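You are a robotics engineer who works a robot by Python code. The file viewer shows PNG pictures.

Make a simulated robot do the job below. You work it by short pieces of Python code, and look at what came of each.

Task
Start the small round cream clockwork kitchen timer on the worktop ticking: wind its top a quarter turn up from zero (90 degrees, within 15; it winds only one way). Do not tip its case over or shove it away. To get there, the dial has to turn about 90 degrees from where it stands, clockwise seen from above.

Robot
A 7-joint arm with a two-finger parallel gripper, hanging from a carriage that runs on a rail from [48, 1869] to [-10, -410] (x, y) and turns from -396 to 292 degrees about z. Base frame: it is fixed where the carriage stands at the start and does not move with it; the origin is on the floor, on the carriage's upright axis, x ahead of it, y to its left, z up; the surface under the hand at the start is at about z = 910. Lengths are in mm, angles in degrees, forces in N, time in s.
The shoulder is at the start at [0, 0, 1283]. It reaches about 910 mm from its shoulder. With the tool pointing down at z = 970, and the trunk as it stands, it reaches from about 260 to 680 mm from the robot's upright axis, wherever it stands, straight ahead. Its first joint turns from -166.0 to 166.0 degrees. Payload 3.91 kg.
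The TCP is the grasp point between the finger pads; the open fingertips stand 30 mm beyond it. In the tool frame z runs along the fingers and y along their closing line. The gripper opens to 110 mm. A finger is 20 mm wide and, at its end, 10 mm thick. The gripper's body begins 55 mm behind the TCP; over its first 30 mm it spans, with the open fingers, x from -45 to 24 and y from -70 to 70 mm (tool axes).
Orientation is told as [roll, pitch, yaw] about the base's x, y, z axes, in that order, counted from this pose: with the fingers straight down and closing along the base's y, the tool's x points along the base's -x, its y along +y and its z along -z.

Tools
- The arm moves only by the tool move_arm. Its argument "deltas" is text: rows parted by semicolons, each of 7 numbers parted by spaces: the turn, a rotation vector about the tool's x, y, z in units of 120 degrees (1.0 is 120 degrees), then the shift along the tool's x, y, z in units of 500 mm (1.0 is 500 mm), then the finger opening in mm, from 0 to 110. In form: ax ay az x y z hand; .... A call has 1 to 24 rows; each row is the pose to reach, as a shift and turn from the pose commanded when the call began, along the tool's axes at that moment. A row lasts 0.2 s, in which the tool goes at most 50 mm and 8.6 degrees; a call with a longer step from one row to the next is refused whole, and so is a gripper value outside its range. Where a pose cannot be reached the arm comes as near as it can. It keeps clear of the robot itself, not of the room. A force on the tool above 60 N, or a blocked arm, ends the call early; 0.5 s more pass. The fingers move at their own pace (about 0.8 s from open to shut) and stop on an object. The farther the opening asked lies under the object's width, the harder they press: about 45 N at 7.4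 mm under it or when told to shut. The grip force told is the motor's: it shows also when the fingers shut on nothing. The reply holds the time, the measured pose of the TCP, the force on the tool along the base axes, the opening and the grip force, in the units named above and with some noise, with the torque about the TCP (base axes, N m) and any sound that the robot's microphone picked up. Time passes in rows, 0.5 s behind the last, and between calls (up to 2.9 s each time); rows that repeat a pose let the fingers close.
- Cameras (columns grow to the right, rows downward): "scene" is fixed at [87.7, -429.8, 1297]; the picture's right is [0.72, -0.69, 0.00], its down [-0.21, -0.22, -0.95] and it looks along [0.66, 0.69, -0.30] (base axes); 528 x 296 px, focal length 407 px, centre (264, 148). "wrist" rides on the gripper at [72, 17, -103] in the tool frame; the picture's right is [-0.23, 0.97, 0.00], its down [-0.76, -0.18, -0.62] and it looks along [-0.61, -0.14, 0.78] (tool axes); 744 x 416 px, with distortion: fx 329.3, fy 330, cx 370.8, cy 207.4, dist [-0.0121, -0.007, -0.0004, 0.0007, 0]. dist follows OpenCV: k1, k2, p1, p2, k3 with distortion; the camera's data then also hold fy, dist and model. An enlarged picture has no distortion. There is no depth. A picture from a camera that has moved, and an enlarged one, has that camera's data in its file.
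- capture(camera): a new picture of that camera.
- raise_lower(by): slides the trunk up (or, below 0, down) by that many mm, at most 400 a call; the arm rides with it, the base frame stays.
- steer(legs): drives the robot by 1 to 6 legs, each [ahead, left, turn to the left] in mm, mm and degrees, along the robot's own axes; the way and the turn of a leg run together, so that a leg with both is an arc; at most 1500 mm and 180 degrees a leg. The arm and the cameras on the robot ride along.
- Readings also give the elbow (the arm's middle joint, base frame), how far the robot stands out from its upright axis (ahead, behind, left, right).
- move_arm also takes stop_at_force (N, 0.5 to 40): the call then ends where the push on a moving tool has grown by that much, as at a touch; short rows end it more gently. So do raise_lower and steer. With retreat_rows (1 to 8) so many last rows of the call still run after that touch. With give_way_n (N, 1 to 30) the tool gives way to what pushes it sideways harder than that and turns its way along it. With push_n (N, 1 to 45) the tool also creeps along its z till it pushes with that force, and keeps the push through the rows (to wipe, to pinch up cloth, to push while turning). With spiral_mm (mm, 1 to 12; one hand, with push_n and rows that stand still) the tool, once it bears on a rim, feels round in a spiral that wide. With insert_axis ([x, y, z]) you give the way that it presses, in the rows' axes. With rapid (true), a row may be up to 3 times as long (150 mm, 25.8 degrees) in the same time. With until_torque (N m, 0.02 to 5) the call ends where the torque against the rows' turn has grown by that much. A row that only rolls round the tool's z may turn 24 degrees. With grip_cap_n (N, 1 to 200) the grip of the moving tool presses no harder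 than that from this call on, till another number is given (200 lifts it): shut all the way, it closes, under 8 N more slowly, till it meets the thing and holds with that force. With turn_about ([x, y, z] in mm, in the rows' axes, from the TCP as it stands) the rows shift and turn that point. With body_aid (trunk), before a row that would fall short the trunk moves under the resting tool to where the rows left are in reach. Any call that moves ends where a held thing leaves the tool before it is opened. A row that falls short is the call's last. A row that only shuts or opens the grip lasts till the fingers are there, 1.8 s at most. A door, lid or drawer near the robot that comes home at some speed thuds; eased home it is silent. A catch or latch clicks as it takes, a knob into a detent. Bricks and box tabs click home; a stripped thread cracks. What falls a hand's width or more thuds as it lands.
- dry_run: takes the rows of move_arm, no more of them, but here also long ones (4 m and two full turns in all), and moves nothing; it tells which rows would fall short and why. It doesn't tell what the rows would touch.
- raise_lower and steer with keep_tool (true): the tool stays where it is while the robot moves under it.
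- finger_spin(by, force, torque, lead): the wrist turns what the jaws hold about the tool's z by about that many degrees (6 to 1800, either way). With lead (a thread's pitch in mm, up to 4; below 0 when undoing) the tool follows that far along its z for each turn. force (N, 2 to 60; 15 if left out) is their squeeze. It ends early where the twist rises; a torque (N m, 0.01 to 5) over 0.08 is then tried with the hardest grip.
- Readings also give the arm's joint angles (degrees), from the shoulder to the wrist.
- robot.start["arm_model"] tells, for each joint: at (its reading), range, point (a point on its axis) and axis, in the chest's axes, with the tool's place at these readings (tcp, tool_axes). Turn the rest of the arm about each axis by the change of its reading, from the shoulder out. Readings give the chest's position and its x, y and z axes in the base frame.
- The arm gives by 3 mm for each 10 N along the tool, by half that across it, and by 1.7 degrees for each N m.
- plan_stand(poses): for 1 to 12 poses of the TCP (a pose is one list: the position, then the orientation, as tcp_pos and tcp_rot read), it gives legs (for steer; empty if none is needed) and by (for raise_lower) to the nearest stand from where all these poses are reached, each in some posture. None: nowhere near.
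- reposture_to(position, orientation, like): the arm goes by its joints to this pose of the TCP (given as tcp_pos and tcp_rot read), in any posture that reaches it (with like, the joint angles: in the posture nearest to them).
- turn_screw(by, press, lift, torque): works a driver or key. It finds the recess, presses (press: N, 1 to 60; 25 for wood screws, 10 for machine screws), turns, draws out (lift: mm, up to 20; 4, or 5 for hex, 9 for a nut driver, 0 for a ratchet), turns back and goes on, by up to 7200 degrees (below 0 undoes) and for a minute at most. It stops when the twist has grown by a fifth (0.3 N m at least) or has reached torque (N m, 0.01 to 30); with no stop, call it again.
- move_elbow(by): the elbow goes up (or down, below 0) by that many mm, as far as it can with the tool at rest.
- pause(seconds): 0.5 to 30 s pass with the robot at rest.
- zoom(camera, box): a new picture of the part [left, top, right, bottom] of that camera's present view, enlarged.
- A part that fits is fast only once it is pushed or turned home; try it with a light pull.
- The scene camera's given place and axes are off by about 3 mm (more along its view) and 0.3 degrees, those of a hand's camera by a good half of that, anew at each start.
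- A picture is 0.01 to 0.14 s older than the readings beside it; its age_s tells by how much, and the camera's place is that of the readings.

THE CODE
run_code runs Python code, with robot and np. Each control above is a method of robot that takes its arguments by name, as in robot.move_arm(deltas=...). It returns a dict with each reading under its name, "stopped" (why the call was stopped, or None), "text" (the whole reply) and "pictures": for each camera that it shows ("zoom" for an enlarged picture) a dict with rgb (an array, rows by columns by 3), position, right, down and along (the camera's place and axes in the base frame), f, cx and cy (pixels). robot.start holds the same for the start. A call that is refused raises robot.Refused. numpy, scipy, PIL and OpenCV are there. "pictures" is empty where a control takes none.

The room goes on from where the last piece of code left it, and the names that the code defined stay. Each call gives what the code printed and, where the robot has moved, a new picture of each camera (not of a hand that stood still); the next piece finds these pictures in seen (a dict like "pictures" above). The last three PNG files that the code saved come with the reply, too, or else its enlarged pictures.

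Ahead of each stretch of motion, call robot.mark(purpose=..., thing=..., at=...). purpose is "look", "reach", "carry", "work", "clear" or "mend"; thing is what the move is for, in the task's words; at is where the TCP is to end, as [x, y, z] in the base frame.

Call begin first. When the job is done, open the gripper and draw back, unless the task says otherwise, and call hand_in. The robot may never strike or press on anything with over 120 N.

Request:
begin()

```text
The code runs in /workdir/runs/start0.
time_s: 0.0
tcp_pos: [542.0, 39.5, 1168.1]
tcp_rot: [0.0, 0.0, 0.0]
contact_force: [0.5, 0.5, 0.6]
wrist_torque: [0.01, 0.0, -0.01]
width: 110.0
gripper_force: 0.0
joint angles: [-43.3, 79.4, 64.2, 89.3, -77.9, -115.2, -40.8]
elbow: [279.9, 217.5, 1232.2]
trunk travel left (down, up): [-205.0, 375.0]
robot x, y, heading: [-0.5, 0.9, 0.2]
stands out: [598.0, 100.0, 301.0, 100.0]
chest position: [-1.5, -0.6, 1282.9]
chest axes: [[1.0, 0.0, 0.0], [0.0, 1.0, 0.0], [0.0, 0.0, 1.0]]
at 0 s; pictures: scene, wrist
```

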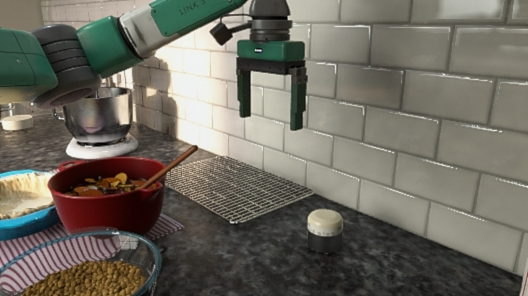

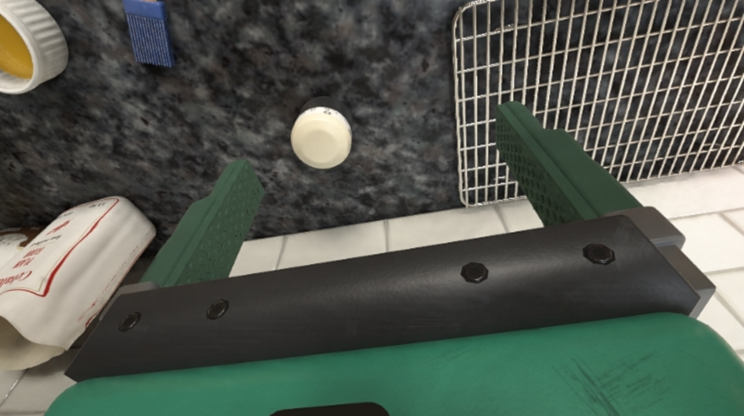

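```python
from PIL import Image
print(robot.start.keys())
for k,p in robot.start['pictures'].items():
    print(k,{a:b for a,b in p.items() if a!='rgb'})
zs=robot.zoom(camera='scene',box=[285,195,365,265])
zw=robot.zoom(camera='wrist',box=[270,85,374,180])
for n,z in (('zs',zs),('zw',zw)):
    p=z['pictures']['zoom']
    print(p['rgb'].shape,{a:b for a,b in p.items() if a!='rgb'})
    Image.fromarray(p['rgb']).save(n+'.png')
print(robot.start['arm_model'])
```

```text
dict_keys(['stopped', 'text', 'time_s', 'tcp_pos', 'tcp_rot', 'contact_force', 'wrist_torque', 'width', 'gripper_force', 'joint angles', 'elbow', 'trunk travel left (down, up)', 'robot x, y, heading', 'stands out', 'chest position', 'chest axes', 'pictures', 'arm_model'])
scene {'position': array([  87.7, -429.8, 1297. ]), 'right': array([ 0.7242, -0.6896,  0.    ]), 'down': array([-0.2084, -0.2189, -0.9532]), 'along': array([ 0.6573,  0.6903, -0.3023]), 'f': 406.6, 'cx': 264.0, 'cy': 148.0, 'age_s': 0.077}
wrist {'position': array([ 469.7,   57.4, 1270.8]), 'right': array([ 2.268e-01,  9.739e-01, -1.000e-04]), 'down': array([ 0.7623, -0.1775,  0.6224]), 'along': array([ 0.6061, -0.1412, -0.7827]), 'f': 329.3, 'cx': 370.8, 'cy': 207.4, 'fy': 330.0, 'dist': array([-0.0121, -0.007 , -0.0004,  0.0007,  0.    ]), 'model': 'radial', 'age_s': 0.102}
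(296, 528, 3) {'position': array([  87.7, -429.8, 1297. ]), 'right': array([ 0.7242, -0.6896,  0.    ]), 'down': array([-0.2084, -0.2189, -0.9532]), 'along': array([ 0.6573,  0.6903, -0.3023]), 'f': 1719.4, 'cx': 6.1, 'cy': -198.7, 'age_s': 0.077}
(417, 744, 3) {'position': array([ 469.7,   57.4, 1270.8]), 'right': array([ 2.268e-01,  9.739e-01, -1.000e-04]), 'down': array([ 0.7623, -0.1775,  0.6224]), 'along': array([ 0.6061, -0.1412, -0.7827]), 'f': 1442.1, 'cx': 586.4, 'cy': 536.6, 'age_s': 0.102}
{'at': [-43.34, 79.42, 64.23, 89.27, -77.94, -115.17, -40.79], 'range': [[-164.0, 164.0], [-66.0, 124.0], [-147.0, 147.0], [2.0, 147.0], [-164.0, 164.0], [-115.0, 115.0], [-172.0, 172.0]], 'point': [[0.0, 0.0, 102.8], [0.0, 0.0, 0.0], [76.3, 72.0, -19.6], [279.6, 217.4, -49.2], [381.6, 177.8, -9.5], [542.1, 39.3, 90.0], [542.1, 39.3, 20.0]], 'axis': [[0.0, 0.0, -1.0], [0.6864, -0.7272, 0.0], [0.7149, 0.6747, -0.1835], [0.1782, -0.4296, -0.8853], [0.6852, -0.5915, 0.4249], [-0.6534, -0.757, -0.0001], [-0.0002, 0.0003, -1.0]], 'slides': [False, False, False, False, False, False, False], 'tcp': [542.0, 39.3, -115.0], 'tool_axes': [[-1.0, 0.0002, 0.0002], [0.0002, 1.0, 0.0003], [-0.0002, 0.0003, -1.0]]}
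at 0 s; pictures: zs.png, zw.png
```

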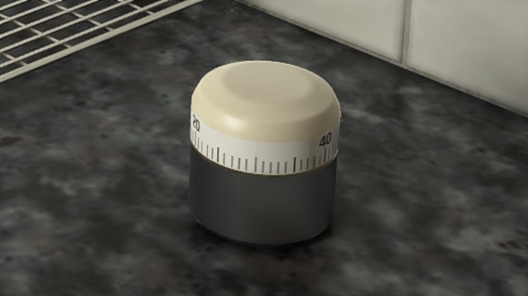

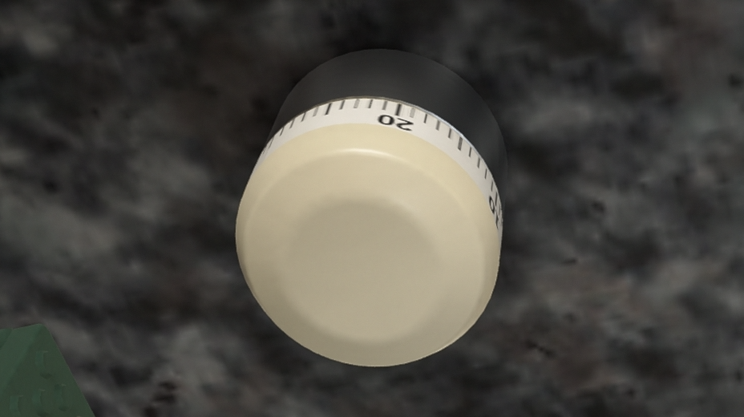

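```python
import cv2
from scipy.optimize import least_squares
ps=zs['pictures']['zoom']; pw=zw['pictures']['zoom']
def ray(p,u,v):
    d=p['along']+p['right']*(u-p['cx'])/p['f']+p['down']*(v-p['cy'])/p.get('fy',p['f'])
    return d/np.linalg.norm(d)
def proj(p,X):
    X=np.atleast_2d(X)-p['position']
    z=X@p['along']
    return np.stack([p['cx']+p['f']*(X@p['right'])/z,p['cy']+p.get('fy',p['f'])*(X@p['down'])/z],1)
def tri(obs):
    A=np.zeros((3,3));b=np.zeros(3)
    for p,u,v in obs:
        d=ray(p,u,v);M=np.eye(3)-np.outer(d,d);A+=M;b+=M@p['position']
    X=np.linalg.solve(A,b)
    return X,[np.linalg.norm(np.cross(X-p['position'],ray(p,u,v))) for p,u,v in obs]
def onz(p,u,v,z):
    d=ray(p,u,v);return p['position']+d*(z-p['position'][2])/d[2]
print('top centre',tri([(ps,266,80),(pw,363,270)]))
print('20',tri([(ps,195,123),(pw,396,123)]))
print('front bottom', onz(ps,260,248,910), onz(pw,385,48,910))
Image.fromarray(ps['rgb']).crop((160,40,370,270)).resize((840,920),Image.BICUBIC).save('a.png')
Image.fromarray(pw['rgb']).crop((210,30,540,390)).resize((990,1080),Image.BICUBIC).save('b.png')
```

```text
top centre (array([616.62462516, -31.29608246, 966.31176406]), [np.float64(1.1476811830560585), np.float64(1.1476811830558955)])
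20 (array([589.67804594, -16.15054277, 950.43669602]), [np.float64(0.9288090549060546), np.float64(0.9288090549059965)])
front bottom [587.40461136 -55.70832525 910.        ] [584.50590647 -21.42753444 910.        ]
at 0 s; pictures: a.png, b.png
```

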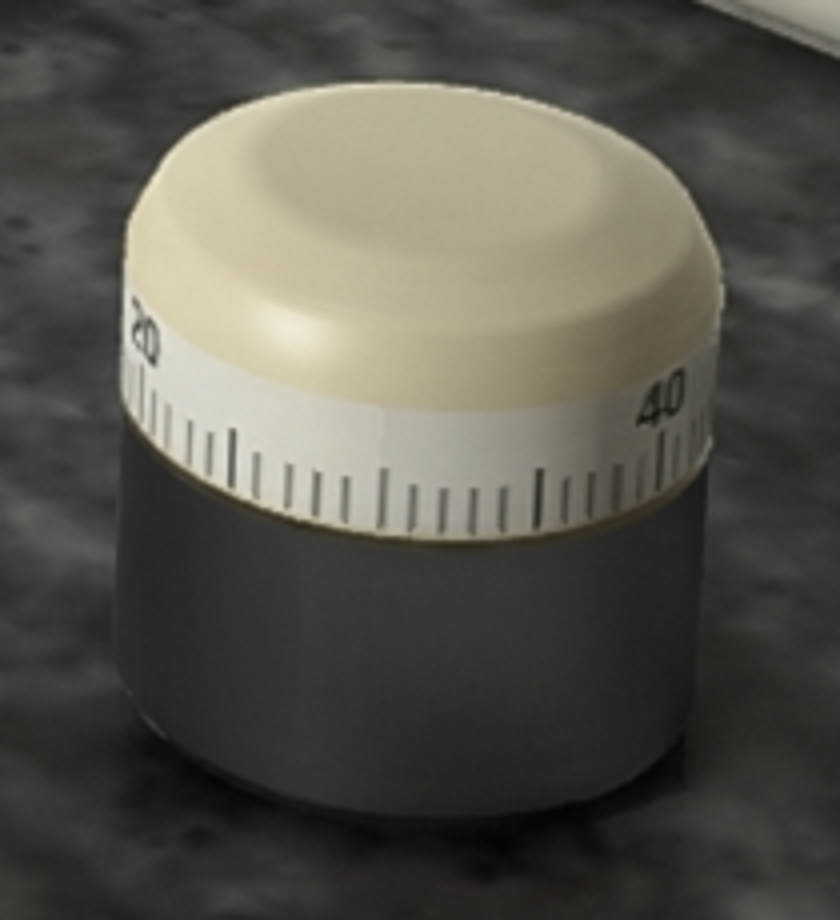

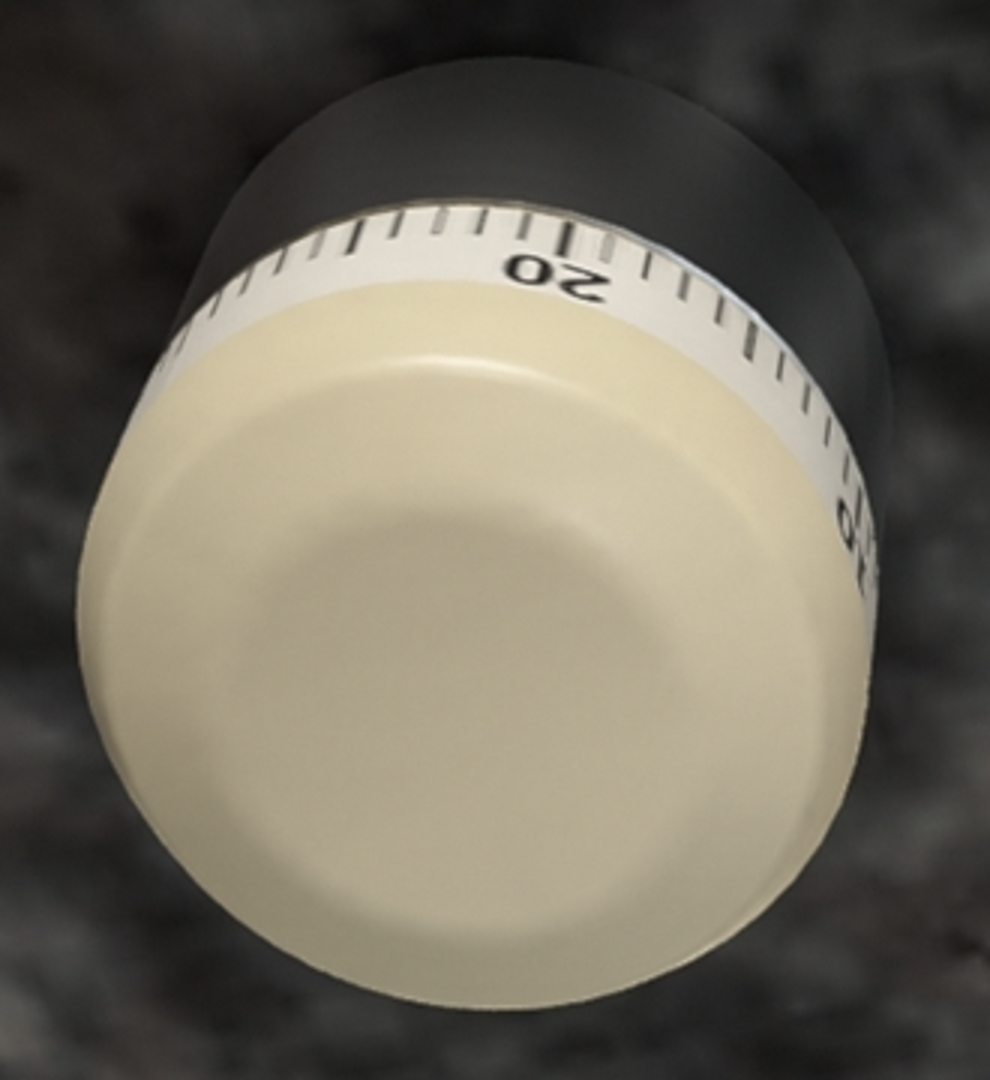

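```python
A=lambda x,y:(160+x/4-0.375,40+y/4-0.375)
B=lambda x,y:(210+x/3-0.33,30+y/3-0.33)
seam_s=[A(*q) for q in [(126,418),(160,459),(230,500),(310,526),(385,540),(470,545),(540,538),(620,518),(680,488),(710,452)]]
seam_w=[B(*q) for q in [(180,335),(240,270),(310,227),(400,201),(480,199),(565,213),(650,245),(750,311),(810,378),(855,450)]]
band_s=[A(*q) for q in [(150,312),(230,372),(310,395),(385,406),(470,411),(540,406),(620,390),(690,355)]]
band_w=[B(*q) for q in [(170,390),(240,325),(310,293),(400,278),(480,282),(600,314),(700,372),(780,450),(835,540)]]
bot_s=[A(*q) for q in [(250,790),(330,814),(400,822),(480,822),(560,808)]]
def res(x):
    cx,cy,R,z1,z2=x;r=[]
    for p,pts,z in ((ps,seam_s,z1),(pw,seam_w,z1),(ps,band_s,z2),(pw,band_w,z2)):
        t=np.linspace(0,2*np.pi,3000)
        c=proj(p,np.stack([cx+R*np.cos(t),cy+R*np.sin(t),z+0*t],1))
        for q in pts:
            X=onz(p,*q,z); s=np.sign(np.hypot(X[0]-cx,X[1]-cy)-R)
            r.append(s*np.min(np.linalg.norm(c-q,axis=1)))
    return r
f=least_squares(res,[616,-31,30,940,950],diff_step=1e-4);print(f.x,np.round(f.fun,1))
# silhouettes
for p,a,b in ((ps,A(122,400),A(712,445)),(pw,B(80,590),B(868,690))):
    ang=np.arccos(ray(p,*a)@ray(p,*b)); print(np.sin(ang/2)*np.linalg.norm(np.array([616,-31,950])-p['position']))
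for z in (904,906,908,910): print(z,[round(np.hypot(*(onz(ps,*q,z)[:2]-f.x[:2])),1) for q in bot_s])
S=robot.start['pictures']['scene'];W=robot.start['pictures']['wrist']
print('wall',onz(S,520,276,910),onz(S,360,211,910),onz(ps,400,66,910),onz(W,386,220,910),onz(W,285,235,910))
Image.fromarray(S['rgb']).resize((1584,888),Image.BICUBIC).save('a.png')
```

```text
[616.44304898 -31.23796458  32.38163125 940.1258525  955.54863286] [-3.5 -2.2 -1.5 -1.2 -0.7 -0.1 -0.2  0.2  1.1  1.2 -3.3 -0.7  1.1  2.1
  1.7  1.4  1.1  1.1  0.6  1.3 -2.6  0.5  0.1 -0.2  0.2  0.3  1.   1.5
 -3.3  0.8  1.9  1.6  0.8  0.1 -1.1 -2.1 -2.6]
30.76519027755217
31.75419663916148
904 [np.float64(26.4), np.float64(26.3), np.float64(26.1), np.float64(26.7), np.float64(27.6)]
906 [np.float64(29.1), np.float64(29.4), np.float64(29.4), np.float64(29.7), np.float64(30.1)]
908 [np.float64(32.0), np.float64(32.6), np.float64(32.6), np.float64(32.8), np.float64(32.7)]
910 [np.float64(35.0), np.float64(35.8), np.float64(35.8), np.float64(35.8), np.float64(35.4)]
wall [ 760.77830453 -309.52583803  910.        ] [772.26904395  -5.32631051 910.        ] [ 7.69515719e+02 -7.49379843e-02  9.10000000e+02] [776.65361039   8.42265851 910.        ] [ 771.31173364 -144.96961076  910.        ]
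at 0 s; pictures: a.png
```

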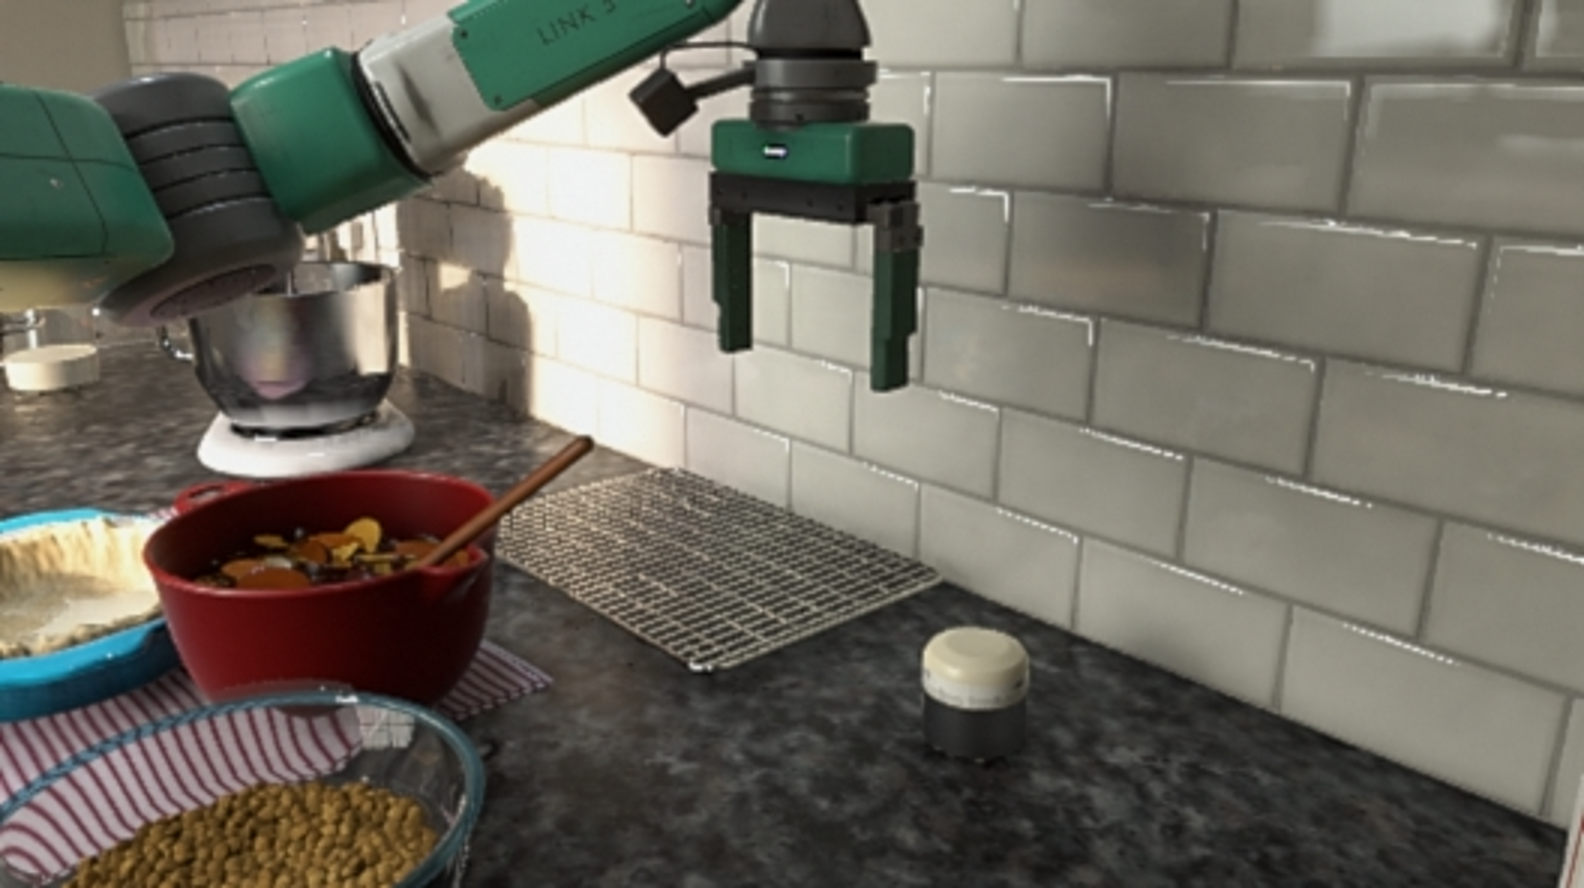

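```python
from scipy.spatial.transform import Rotation as Rot
R0=np.diag([-1.,1,-1])
def RT(yaw): return Rot.from_euler('z',yaw,degrees=True).as_matrix()@R0
cmd={'p':np.array([542.0,39.5,1168.1]),'yaw':0.0}
def rows(ws):
    Rc=RT(cmd['yaw']);out=[]
    for p,yaw,w in ws:
        rv=Rot.from_matrix(Rc.T@RT(yaw)).as_rotvec(degrees=True)/120
        d=Rc.T@(np.array(p)-cmd['p'])/500
        out.append(' '.join('%.5f'%v for v in (*rv,*d))+' %.1f'%w)
    return '; '.join(out)
print(robot.dry_run(deltas=rows([([616,-31,1020],-20,88),([616,-31,974],-20,88),([616,-31,974],-65,88),([616,-31,974],-115,88),([616,-31,1080],-115,88)]))['text'])
z=robot.zoom(camera='scene',box=[281,207,369,257]); s0=z['pictures']['zoom']
im=s0['rgb'].astype(float)/255
Image.fromarray((255*im**0.5).astype(np.uint8)).resize((1056,592),Image.BICUBIC).save('a.png')
```

```text
every row is in reach
at 0 s; pictures: scene, wrist, a.png
```

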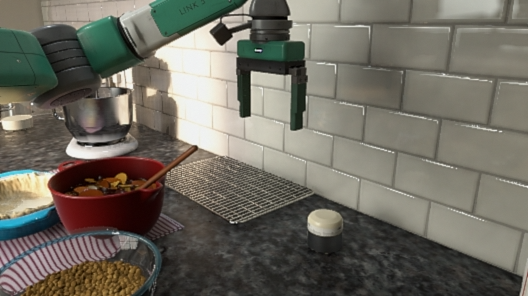

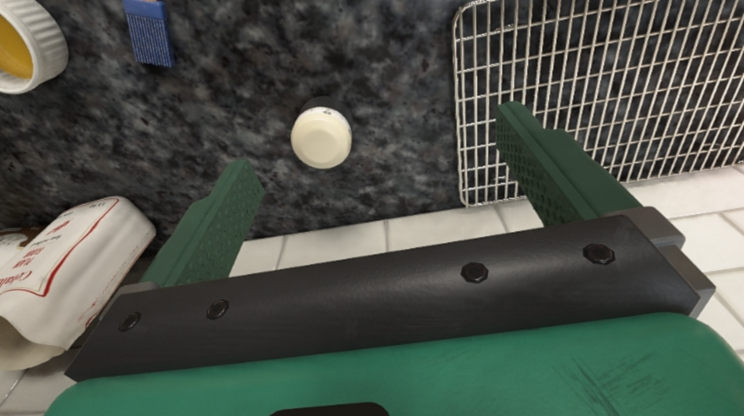

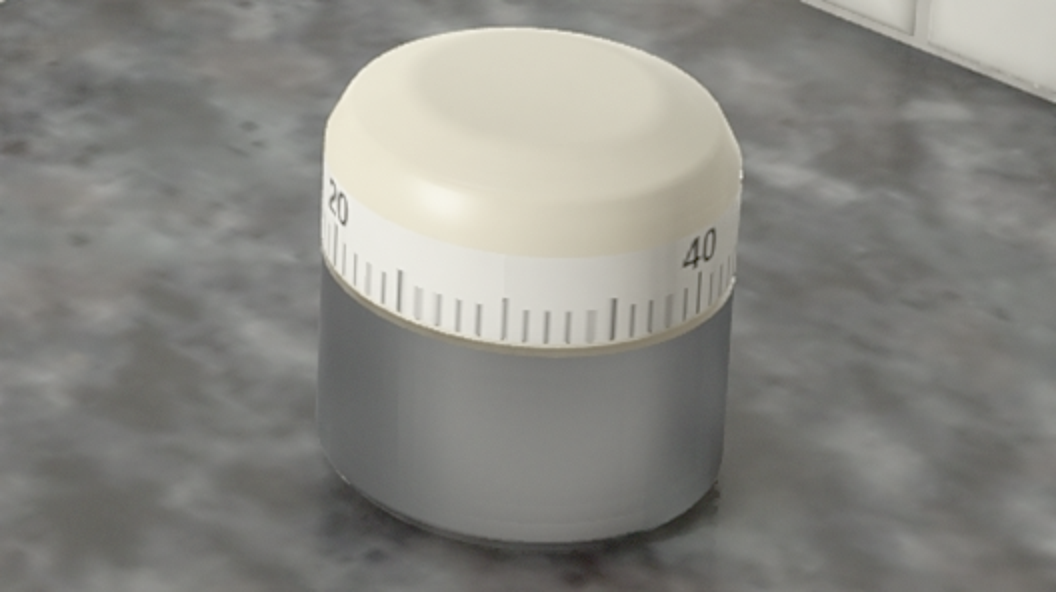

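```python
def go(ws,**k):
    r=robot.move_arm(deltas=rows(ws),**k)
    cmd['p']=np.array(ws[-1][0],float);cmd['yaw']=ws[-1][1]
    print(r['text']);return r
P0=cmd['p'].copy();P3=np.array([616,-31,1012.]);P1=np.array([610,-25,1100.])
ws=[];N=8
for i in range(1,N+1):
    t=i/N;s=t*t*(3-2*t)
    ws.append(((1-s)**2*P0+2*s*(1-s)*P1+s*s*P3,-20*s,110-26*s))
robot.mark(purpose='reach',thing='top of the kitchen timer',at=[616,-31,974])
r=go(ws)
w1=robot.zoom(camera='wrist',box=[240,30,500,230])['pictures']['zoom']
s1=robot.zoom(camera='scene',box=[250,160,400,260])['pictures']['zoom']
Image.fromarray(w1['rgb']).resize((1488,834),Image.BICUBIC).save('a.png')
Image.fromarray(s1['rgb']).resize((1056,592),Image.BICUBIC).save('b.png')
print(w1['rgb'].shape,s1['rgb'].shape)
```

```text
time_s: 2.1
tcp_pos: [614.2, -29.8, 1009.1]
tcp_rot: [0.1, -0.2, -19.9]
contact_force: [0.8, -0.8, 0.0]
wrist_torque: [0.0, 0.0, -0.02]
width: 84.9
gripper_force: 0.2
joint angles: [-31.2, 78.2, 83.9, 69.2, -76.6, -91.3, -17.2]
elbow: [316.7, 148.6, 1214.8]
joints allow a turn about the tool's z of: [190.0, -160.0]
trunk travel left (down, up): [-205.0, 375.0]
robot x, y, heading: [-0.5, 0.9, 0.2]
stands out: [669.0, 97.0, 227.0, 97.0]
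chest position: [-1.5, -0.6, 1282.6]
chest axes: [[1.0, 0.0, 0.0], [0.0, 1.0, -0.0001], [0.0, 0.0001, 1.0]]
(417, 744, 3) (296, 528, 3)
at 2 s; pictures: scene, wrist, a.png, b.png
```

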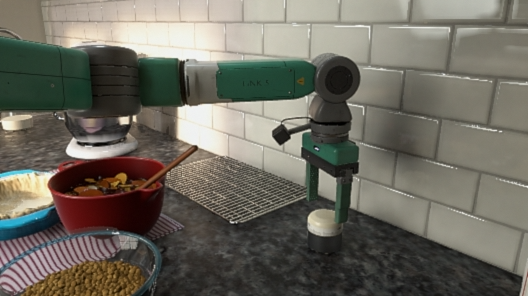

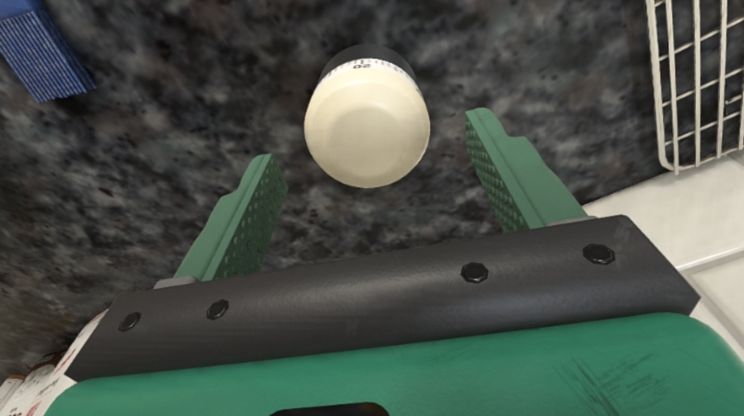

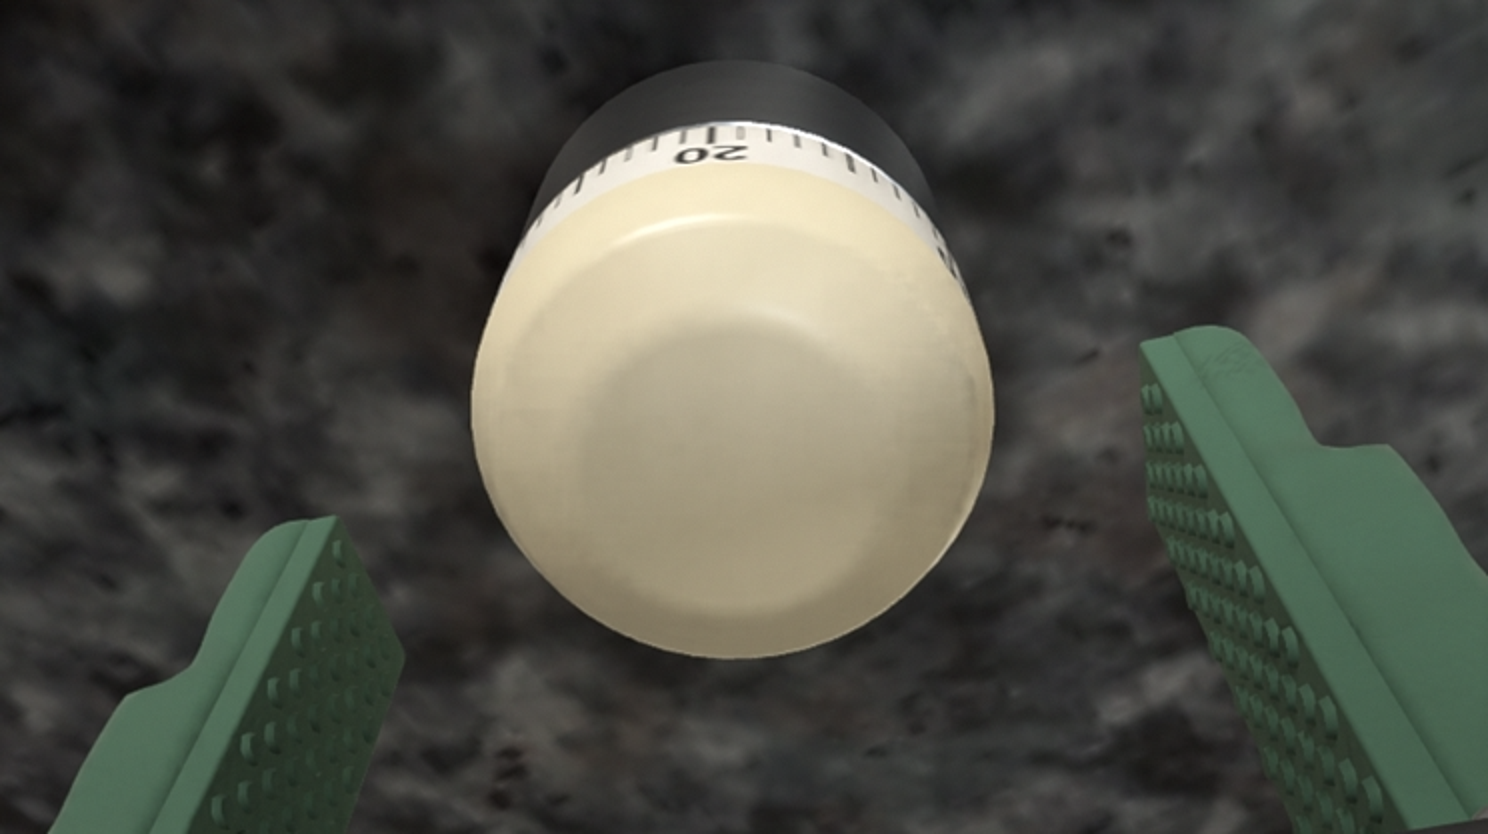

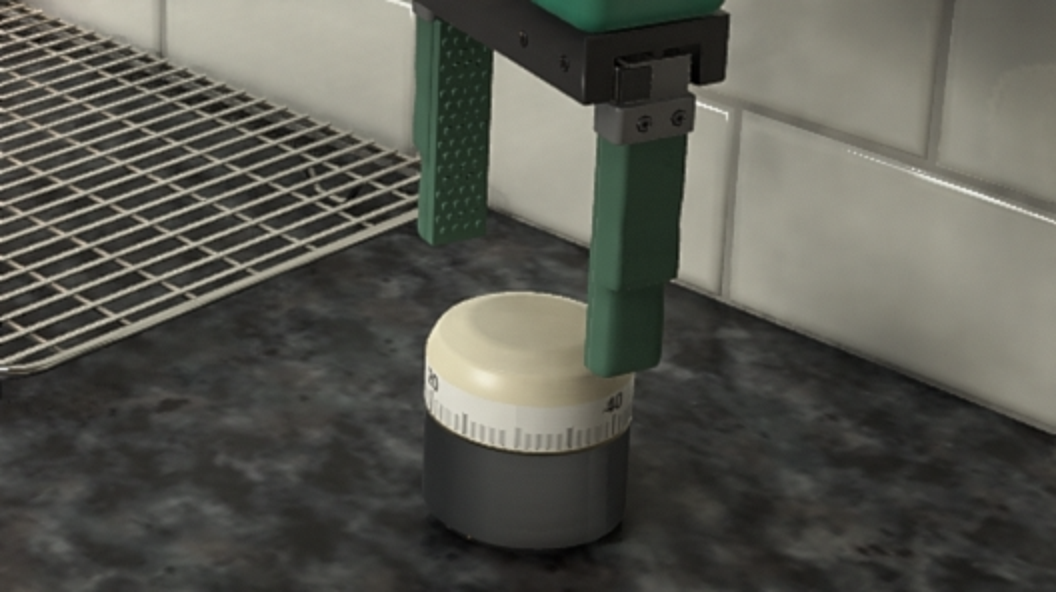

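```python
print(w1['position'],seen['wrist']['position'],r['pictures']['wrist']['position'])
H=lambda x,y:(x/2-.25,y/2-.25)
Rm=Rot.from_euler('xyz',r['tcp_rot'],degrees=True).as_matrix()@R0;T=np.array(r['tcp_pos'])
for sy in (-1,1):
  for sx in (1,-1):
    X=T+Rm@np.array([10*sx,sy*42.45,30])
    print(sx,sy,np.round(proj(w1,X)*2+.5),np.round(proj(s1,X)*2+.5))
print('far tip',[Rm.T@(tri([(w1,*H(*a)),(s1,*H(*b))])[0]-T) for a,b in (((1141,343),(438,245)),((1149,516),(486,236)))])
seam_1=[H(*q) for q in [(530,226),(570,184),(625,148),(680,128),(735,121),(800,129),(850,149),(900,185),(935,226)]]
band_1=[H(*q) for q in [(545,233),(600,196),(660,171),(735,162),(800,169),(860,193),(920,238)]]
print('tick20',tri([(w1,*H(711,125)),(pw,*B(568,220)),(s0,*H(335,263))]))
print('num20',tri([(w1,*H(711,154)),(pw,*B(556,278)),(s0,*H(339,204))]))
print('top',tri([(w1,*H(733,470)),(pw,*B(460,722)),(s0,*H(540,88))]))
for pts,zs_ in ((seam_1,(938,940,942,944)),(band_1,(951,953,955))):
  for z in zs_:
    Q=np.array([onz(w1,*q,z)[:2] for q in pts])
    ff=least_squares(lambda x:np.linalg.norm(Q-x[:2],axis=1)-x[2],[616,-31,31]);print(z,ff.x.round(1),np.abs(ff.fun).max().round(2))
sil=[H(*q) for q in [(472,410),(480,460),(520,540),(600,620),(735,658),(850,632),(940,560),(985,470),(994,410)]]
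for z in (956,958,960,962):
    Q=np.array([onz(w1,*q,z)[:2] for q in sil])
    ff=least_squares(lambda x:np.linalg.norm(Q-x[:2],axis=1)-x[2],[616,-31,31]);print(z,ff.x.round(1),np.abs(ff.fun).max().round(2))
```

```text
Traceback (most recent call last):
  File "code6", line 2, in <module>
    print(w1['position'],seen['wrist']['position'],r['pictures']['wrist']['position'])
                                                   ~~~~~~~~~~~~~^^^^^^^^^
KeyError: 'wrist'
at 2 s; pictures: none, as the robot has not moved
```

```python
H=lambda x,y:(x/2-.25,y/2-.25)
Rm=Rot.from_euler('xyz',r['tcp_rot'],degrees=True).as_matrix()@R0;T=np.array(r['tcp_pos'])
print(w1['position'],seen['wrist']['position'],T+Rm@np.array([72.3,17.9,-102.7]))
c=robot.capture(camera='wrist');print(c['text'],c['pictures']['wrist']['position'])
for sy in (-1,1):
  for sx in (1,-1):
    X=T+Rm@np.array([10*sx,sy*42.45,30])
    print(sx,sy,np.round(proj(w1,X)*2+.5),np.round(proj(s1,X)*2+.5))
print('far tip',[Rm.T@(tri([(w1,*H(*a)),(s1,*H(*b))])[0]-T) for a,b in (((1141,343),(438,245)),((1149,516),(486,236)))])
seam_1=[H(*q) for q in [(530,226),(570,184),(625,148),(680,128),(735,121),(800,129),(850,149),(900,185),(935,226)]]
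band_1=[H(*q) for q in [(545,233),(600,196),(660,171),(735,162),(800,169),(860,193),(920,238)]]
print('tick20',tri([(w1,*H(711,125)),(pw,*B(568,220)),(s0,*H(335,263))]))
print('num20',tri([(w1,*H(711,154)),(pw,*B(556,278)),(s0,*H(339,204))]))
print('top',tri([(w1,*H(733,470)),(pw,*B(460,722)),(s0,*H(540,88))]))
for pts,zs_ in ((seam_1,(938,940,942,944)),(band_1,(951,953,955))):
  for z in zs_:
    Q=np.array([onz(w1,*q,z)[:2] for q in pts])
    ff=least_squares(lambda x:np.linalg.norm(Q-x[:2],axis=1)-x[2],[616,-31,31]);print(z,ff.x.round(1),np.abs(ff.fun).max().round(2))
sil=[H(*q) for q in [(472,410),(480,460),(520,540),(600,620),(735,658),(850,632),(940,560),(985,470),(994,410)]]
for z in (956,958,960,962):
    Q=np.array([onz(w1,*q,z)[:2] for q in sil])
    ff=least_squares(lambda x:np.linalg.norm(Q-x[:2],axis=1)-x[2],[616,-31,31]);print(z,ff.x.round(1),np.abs(ff.fun).max().round(2))
```

```text
[ 552.4   10.9 1112.4] [ 552.4   10.9 1112.4] [ 551.91217003   11.5939408  1111.57808499]
taken [ 552.4   10.9 1112.4]
1 -1 [[342. 510.]] [[570. 352.]]
-1 -1 [[411. 656.]] [[630. 338.]]
1 1 [[1124.  341.]] [[421. 234.]]
-1 1 [[1135.  511.]] [[477. 223.]]
far tip [array([ 4.38780387, 44.90446669, 36.55549818]), array([-15.18527075,  45.21492052,  36.67829039])]
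tick20 (array([588.35262794, -16.45191137, 940.77158783]), [np.float64(1.0980691014875952), np.float64(0.9380977872160093), np.float64(1.8479639965848413)])
num20 (array([588.91814225, -16.56167028, 950.51897525]), [np.float64(1.0645384360863357), np.float64(0.8587011391902922), np.float64(1.6656212961731707)])
top (array([616.71626551, -31.80844225, 965.27493235]), [np.float64(0.8723864202542415), np.float64(1.002750989257962), np.float64(1.6720334733852753)])
938 [616.  -31.6  32.3] 0.19
940 [615.3 -31.2  31.9] 0.19
942 [614.6 -30.7  31.5] 0.19
944 [613.9 -30.2  31.2] 0.18
951 [617.4 -32.8  33.1] 0.15
953 [616.5 -32.3  32.6] 0.15
955 [615.7 -31.7  32.2] 0.15
956 [617.  -32.2  32.1] 0.77
958 [616.2 -31.7  31.7] 0.76
960 [615.3 -31.1  31.2] 0.75
962 [614.5 -30.6  30.8] 0.74
at 2 s; pictures: none, as the robot has not moved
```

```python
def corr(p,obs):
    d=np.mean([np.array(H(*q))-proj(p,T+Rm@np.array(X))[0] for X,q in obs],0)
    print(d,[np.round(np.array(H(*q))-proj(p,T+Rm@np.array(X))[0]-d,1) for X,q in obs])
    q=dict(p);q['cx']+=d[0];q['cy']+=d[1];return q
w1c=corr(w1,[((10,-43.5,30),(336,516)),((-10,-43.5,30),(405,660)),((10,43.5,30),(1141,343)),((-10,43.5,30),(1149,516))])
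s1c=corr(s1,[((10,43.5,30),(434,246)),((-10,43.5,30),(486,236)),((10,-43.5,30),(584,364))])
print('tick20',tri([(w1c,*H(711,122)),(s1c,*H(431,415))]))
print('num20',tri([(w1c,*H(711,154)),(s1c,*H(432,381))]))
print('tick25',tri([(w1c,*H(583,176)),(s1c,*H(464,434))]))
print('top',tri([(w1c,*H(733,470)),(s1c,*H(531,320))]))
seam_s1=[H(*q) for q in [(428,415),(445,430),(480,445),(520,453),(560,453),(600,444),(628,428)]]
for z in (938,940,942,944,946):
    Q=np.array([onz(s1c,*q,z)[:2] for q in seam_s1])
    ff=least_squares(lambda x:np.linalg.norm(Q-x[:2],axis=1)-31.3,[616,-31])
    Q2=np.array([onz(w1c,*q,z)[:2] for q in seam_1])
    f2=least_squares(lambda x:np.linalg.norm(Q2-x[:2],axis=1)-x[2],[616,-31,31]);print(z,ff.x.round(1),f2.x.round(1))
```

```text
[1.96135757 2.27392556] [array([-0.6, -0.2]), array([-0.7, -0.9]), array([1.2, 0.1]), array([0.1, 1. ])]
[6.14695901 6.33315354] [array([1. , 0.2]), array([-0.7,  0.7]), array([-0.3, -0.9])]
tick20 (array([585.7272491 , -15.54655456, 944.55051283]), [np.float64(0.18229815267438393), np.float64(0.18229815267447808)])
num20 (array([586.05250977, -15.46905173, 955.77886915]), [np.float64(0.03441121770064144), np.float64(0.034411217700704815)])
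tick25 (array([582.22177131, -31.21913946, 945.84235409]), [np.float64(0.18808385620947102), np.float64(0.188083856209512)])
top (array([612.68767449, -30.13671901, 971.72552128]), [np.float64(0.46403349956917134), np.float64(0.4640334995690677)])
938 [622.2 -23.3] [615.3 -31.8  32.2]
940 [619.4 -25.4] [614.6 -31.3  31.9]
942 [616.6 -27.5] [613.9 -30.8  31.5]
944 [613.8 -29.7] [613.2 -30.3  31.1]
946 [611.  -31.8] [612.4 -29.8  30.8]
at 2 s; pictures: none, as the robot has not moved
```

```python
P0=cmd['p'].copy();D=np.array([-0.2,-0.7,-32])
robot.mark(purpose='reach',thing='top of the kitchen timer',at=[614,-30.5,977])
r=go([(P0+D*s,-20,w) for s,w in ((.3,81),(.65,78),(.9,75),(1,75))])
def shots():
    w=robot.zoom(camera='wrist',box=[220,60,540,260])['pictures']['zoom']
    s=robot.zoom(camera='scene',box=[281,207,369,257])['pictures']['zoom']
    Image.fromarray(w['rgb']).resize((1488,834),Image.BICUBIC).save('a.png')
    Image.fromarray((255*(s['rgb']/255.)**0.6).astype(np.uint8)).resize((1056,592),Image.BICUBIC).save('b.png')
    return w,s
w2,s2=shots()
```

```text
time_s: 3.2
tcp_pos: [614.6, -29.3, 979.1]
tcp_rot: [0.1, -0.1, -19.8]
contact_force: [0.1, 0.0, 0.4]
wrist_torque: [-0.01, 0.02, -0.04]
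width: 75.0
gripper_force: 0.0
joint angles: [-30.8, 75.7, 84.7, 67.7, -74.7, -89.3, -16.4]
elbow: [319.4, 143.8, 1200.0]
joints allow a turn about the tool's z of: [190.0, -160.0]
trunk travel left (down, up): [-205.0, 375.0]
robot x, y, heading: [-0.5, 0.9, 0.2]
stands out: [669.0, 97.0, 223.0, 97.0]
chest position: [-1.4, -0.7, 1282.6]
chest axes: [[1.0, 0.0, 0.0001], [0.0, 1.0, -0.0001], [-0.0001, 0.0001, 1.0]]
at 3 s; pictures: scene, wrist, a.png, b.png
```

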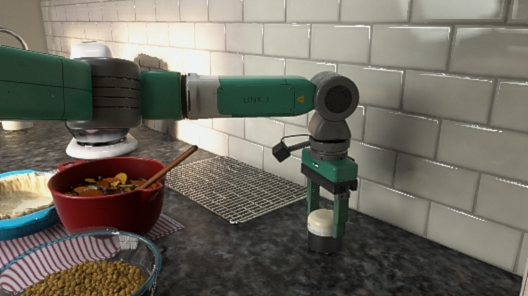

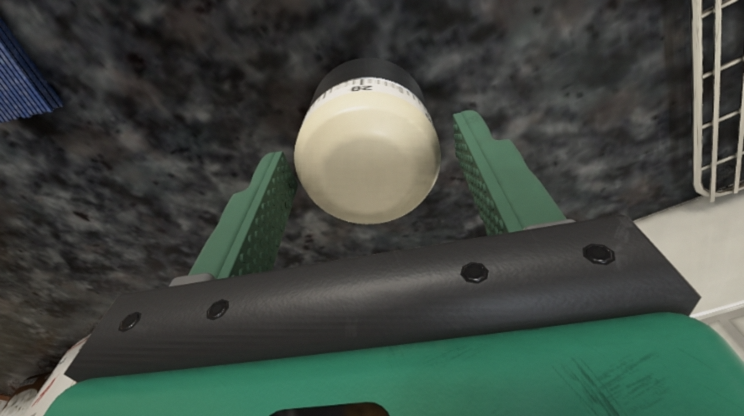

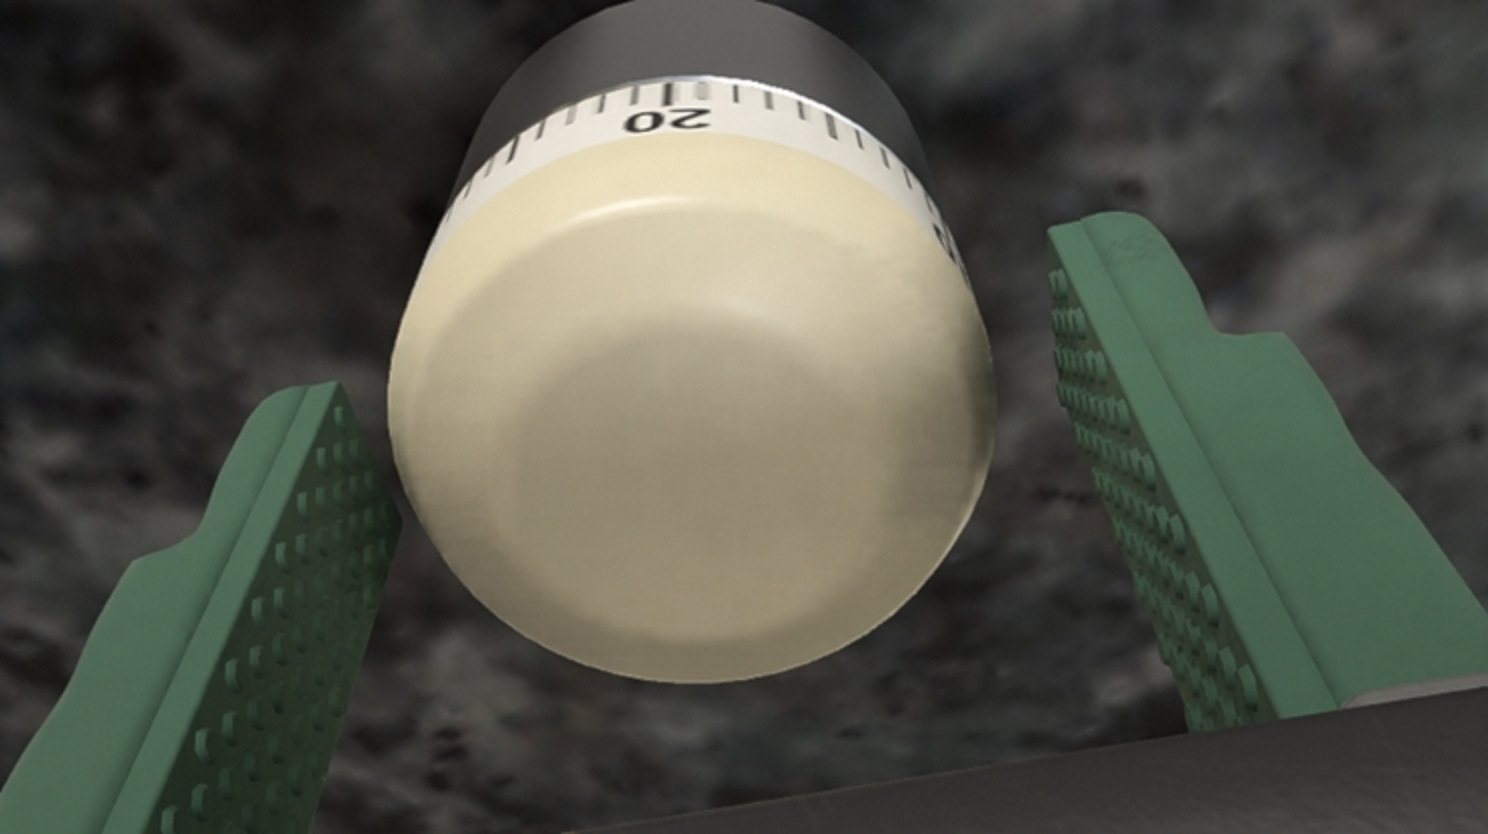

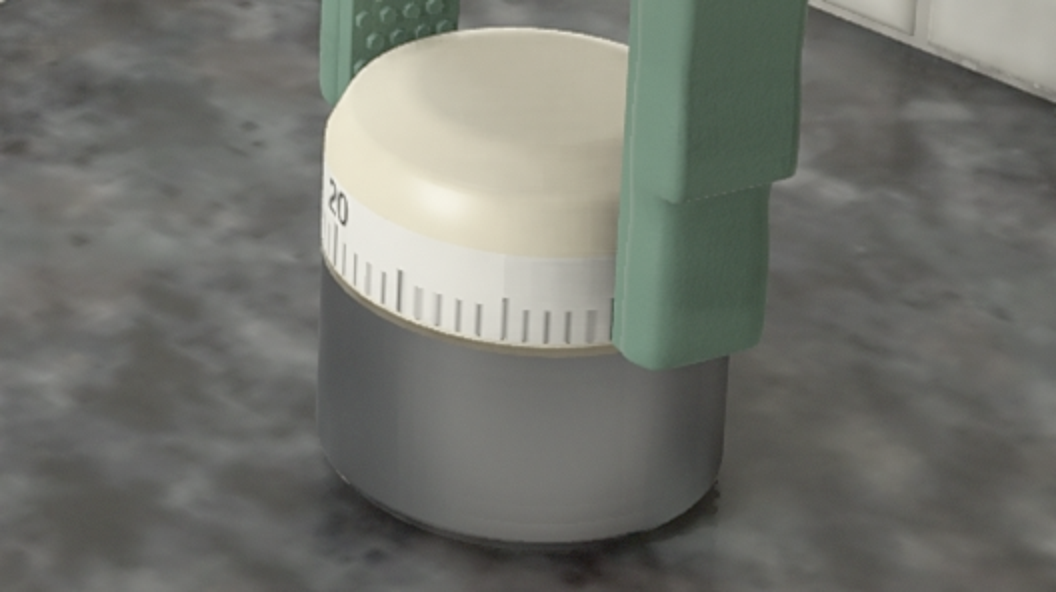

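```python
robot.mark(purpose='reach',thing='top of the kitchen timer',at=[614,-30.5,978.5])
P=cmd['p']+np.array([-0.5,-1.2,-0.5])
r=go([(P,-20,66),(P,-20,0),(P,-20,0)],grip_cap_n=35)
w3,s3=shots()
```

```text
time_s: 4.3
tcp_pos: [615.4, -32.1, 979.4]
tcp_rot: [0.1, -0.1, -19.8]
contact_force: [-0.3, 0.1, 0.3]
mean force: [-0.36, -0.16, 0.22]
wrist_torque: [0.01, -0.01, 0.0]
width: 60.9
gripper_force: 30.6
joint angles: [-30.6, 75.6, 84.6, 67.6, -74.7, -89.3, -16.5]
elbow: [315.0, 145.0, 1197.4]
joints allow a turn about the tool's z of: [190.0, -160.0]
trunk travel left (down, up): [-205.0, 375.0]
robot x, y, heading: [-0.5, 0.9, 0.2]
stands out: [669.0, 97.0, 222.0, 97.0]
chest position: [-1.5, -0.6, 1282.5]
chest axes: [[1.0, 0.0, 0.0], [0.0, 1.0, 0.0], [0.0, 0.0, 1.0]]
at 4 s; pictures: scene, wrist, a.png, b.png
```

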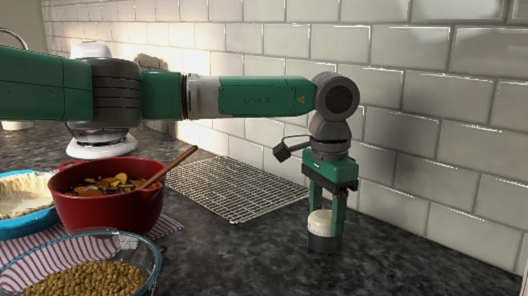

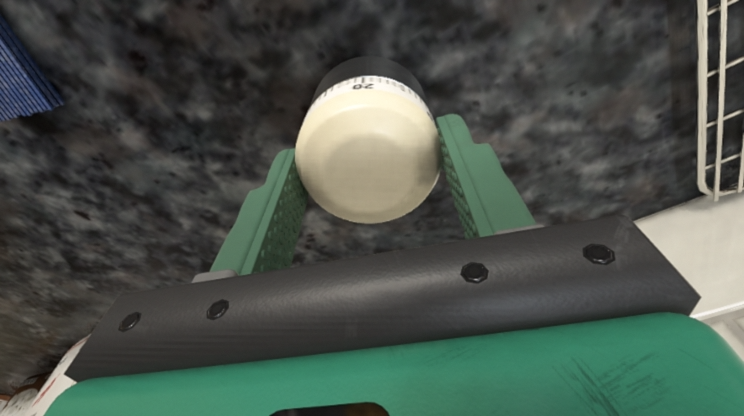

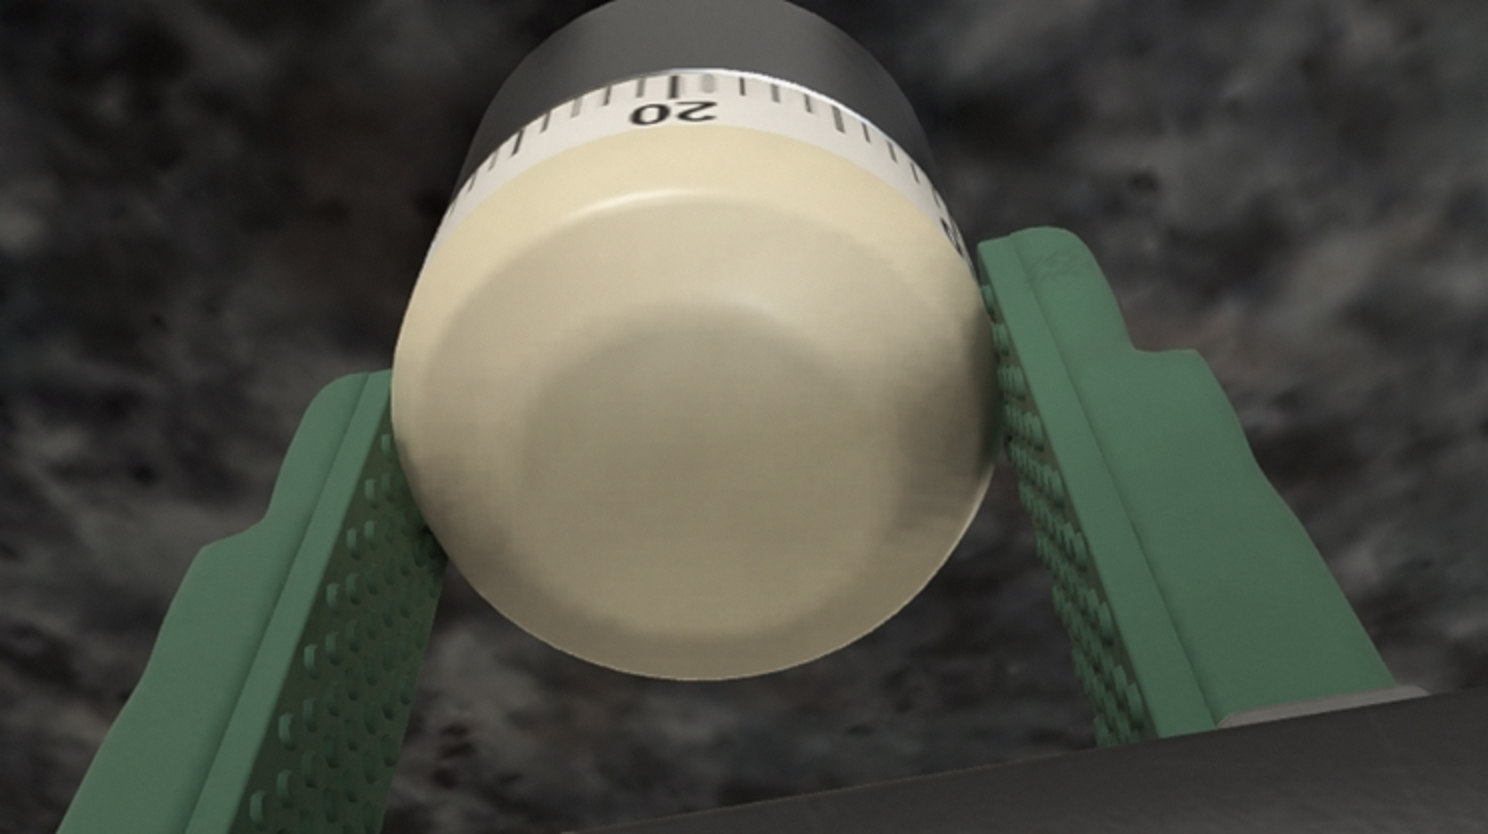

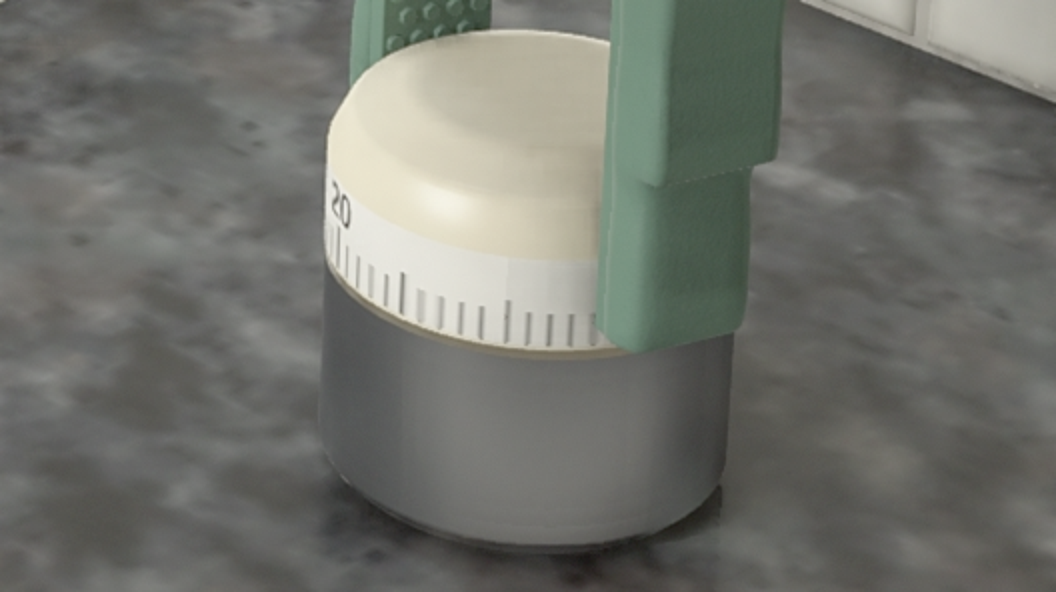

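```python
robot.mark(purpose='work',thing='top of the kitchen timer',at=[615,-31.5,978.5])
P=cmd['p'].copy()
steps=np.array([0,0,0,3,7,9,9,9,9,9,9,9,9,7,3]);ang=np.cumsum(steps);print(ang)
r=go([(P,-20-a,0) for a in ang],push_n=15)
w4,s4=shots()
```

```text
[ 0  0  0  3 10 19 28 37 46 55 64 73 82 89 92]
time_s: 7.7
tcp_pos: [615.5, -32.3, 979.3]
tcp_rot: [-0.1, 0.0, -112.0]
contact_force: [-3.9, 0.0, 14.9]
wrist_torque: [0.03, 0.08, 0.03]
width: 60.9
gripper_force: 31.1
joint angles: [-30.6, 76.6, 86.1, 67.4, -76.3, -88.4, 75.4]
elbow: [318.6, 143.7, 1203.7]
joints allow a turn about the tool's z of: [90.0, -300.0]
trunk travel left (down, up): [-205.0, 375.0]
robot x, y, heading: [-0.5, 0.9, 0.2]
stands out: [683.0, 97.0, 221.0, 97.0]
chest position: [-1.2, -0.6, 1282.6]
chest axes: [[1.0, 0.0, 0.0003], [0.0, 1.0, 0.0], [-0.0003, 0.0, 1.0]]
at 8 s; pictures: scene, wrist, a.png, b.png
```

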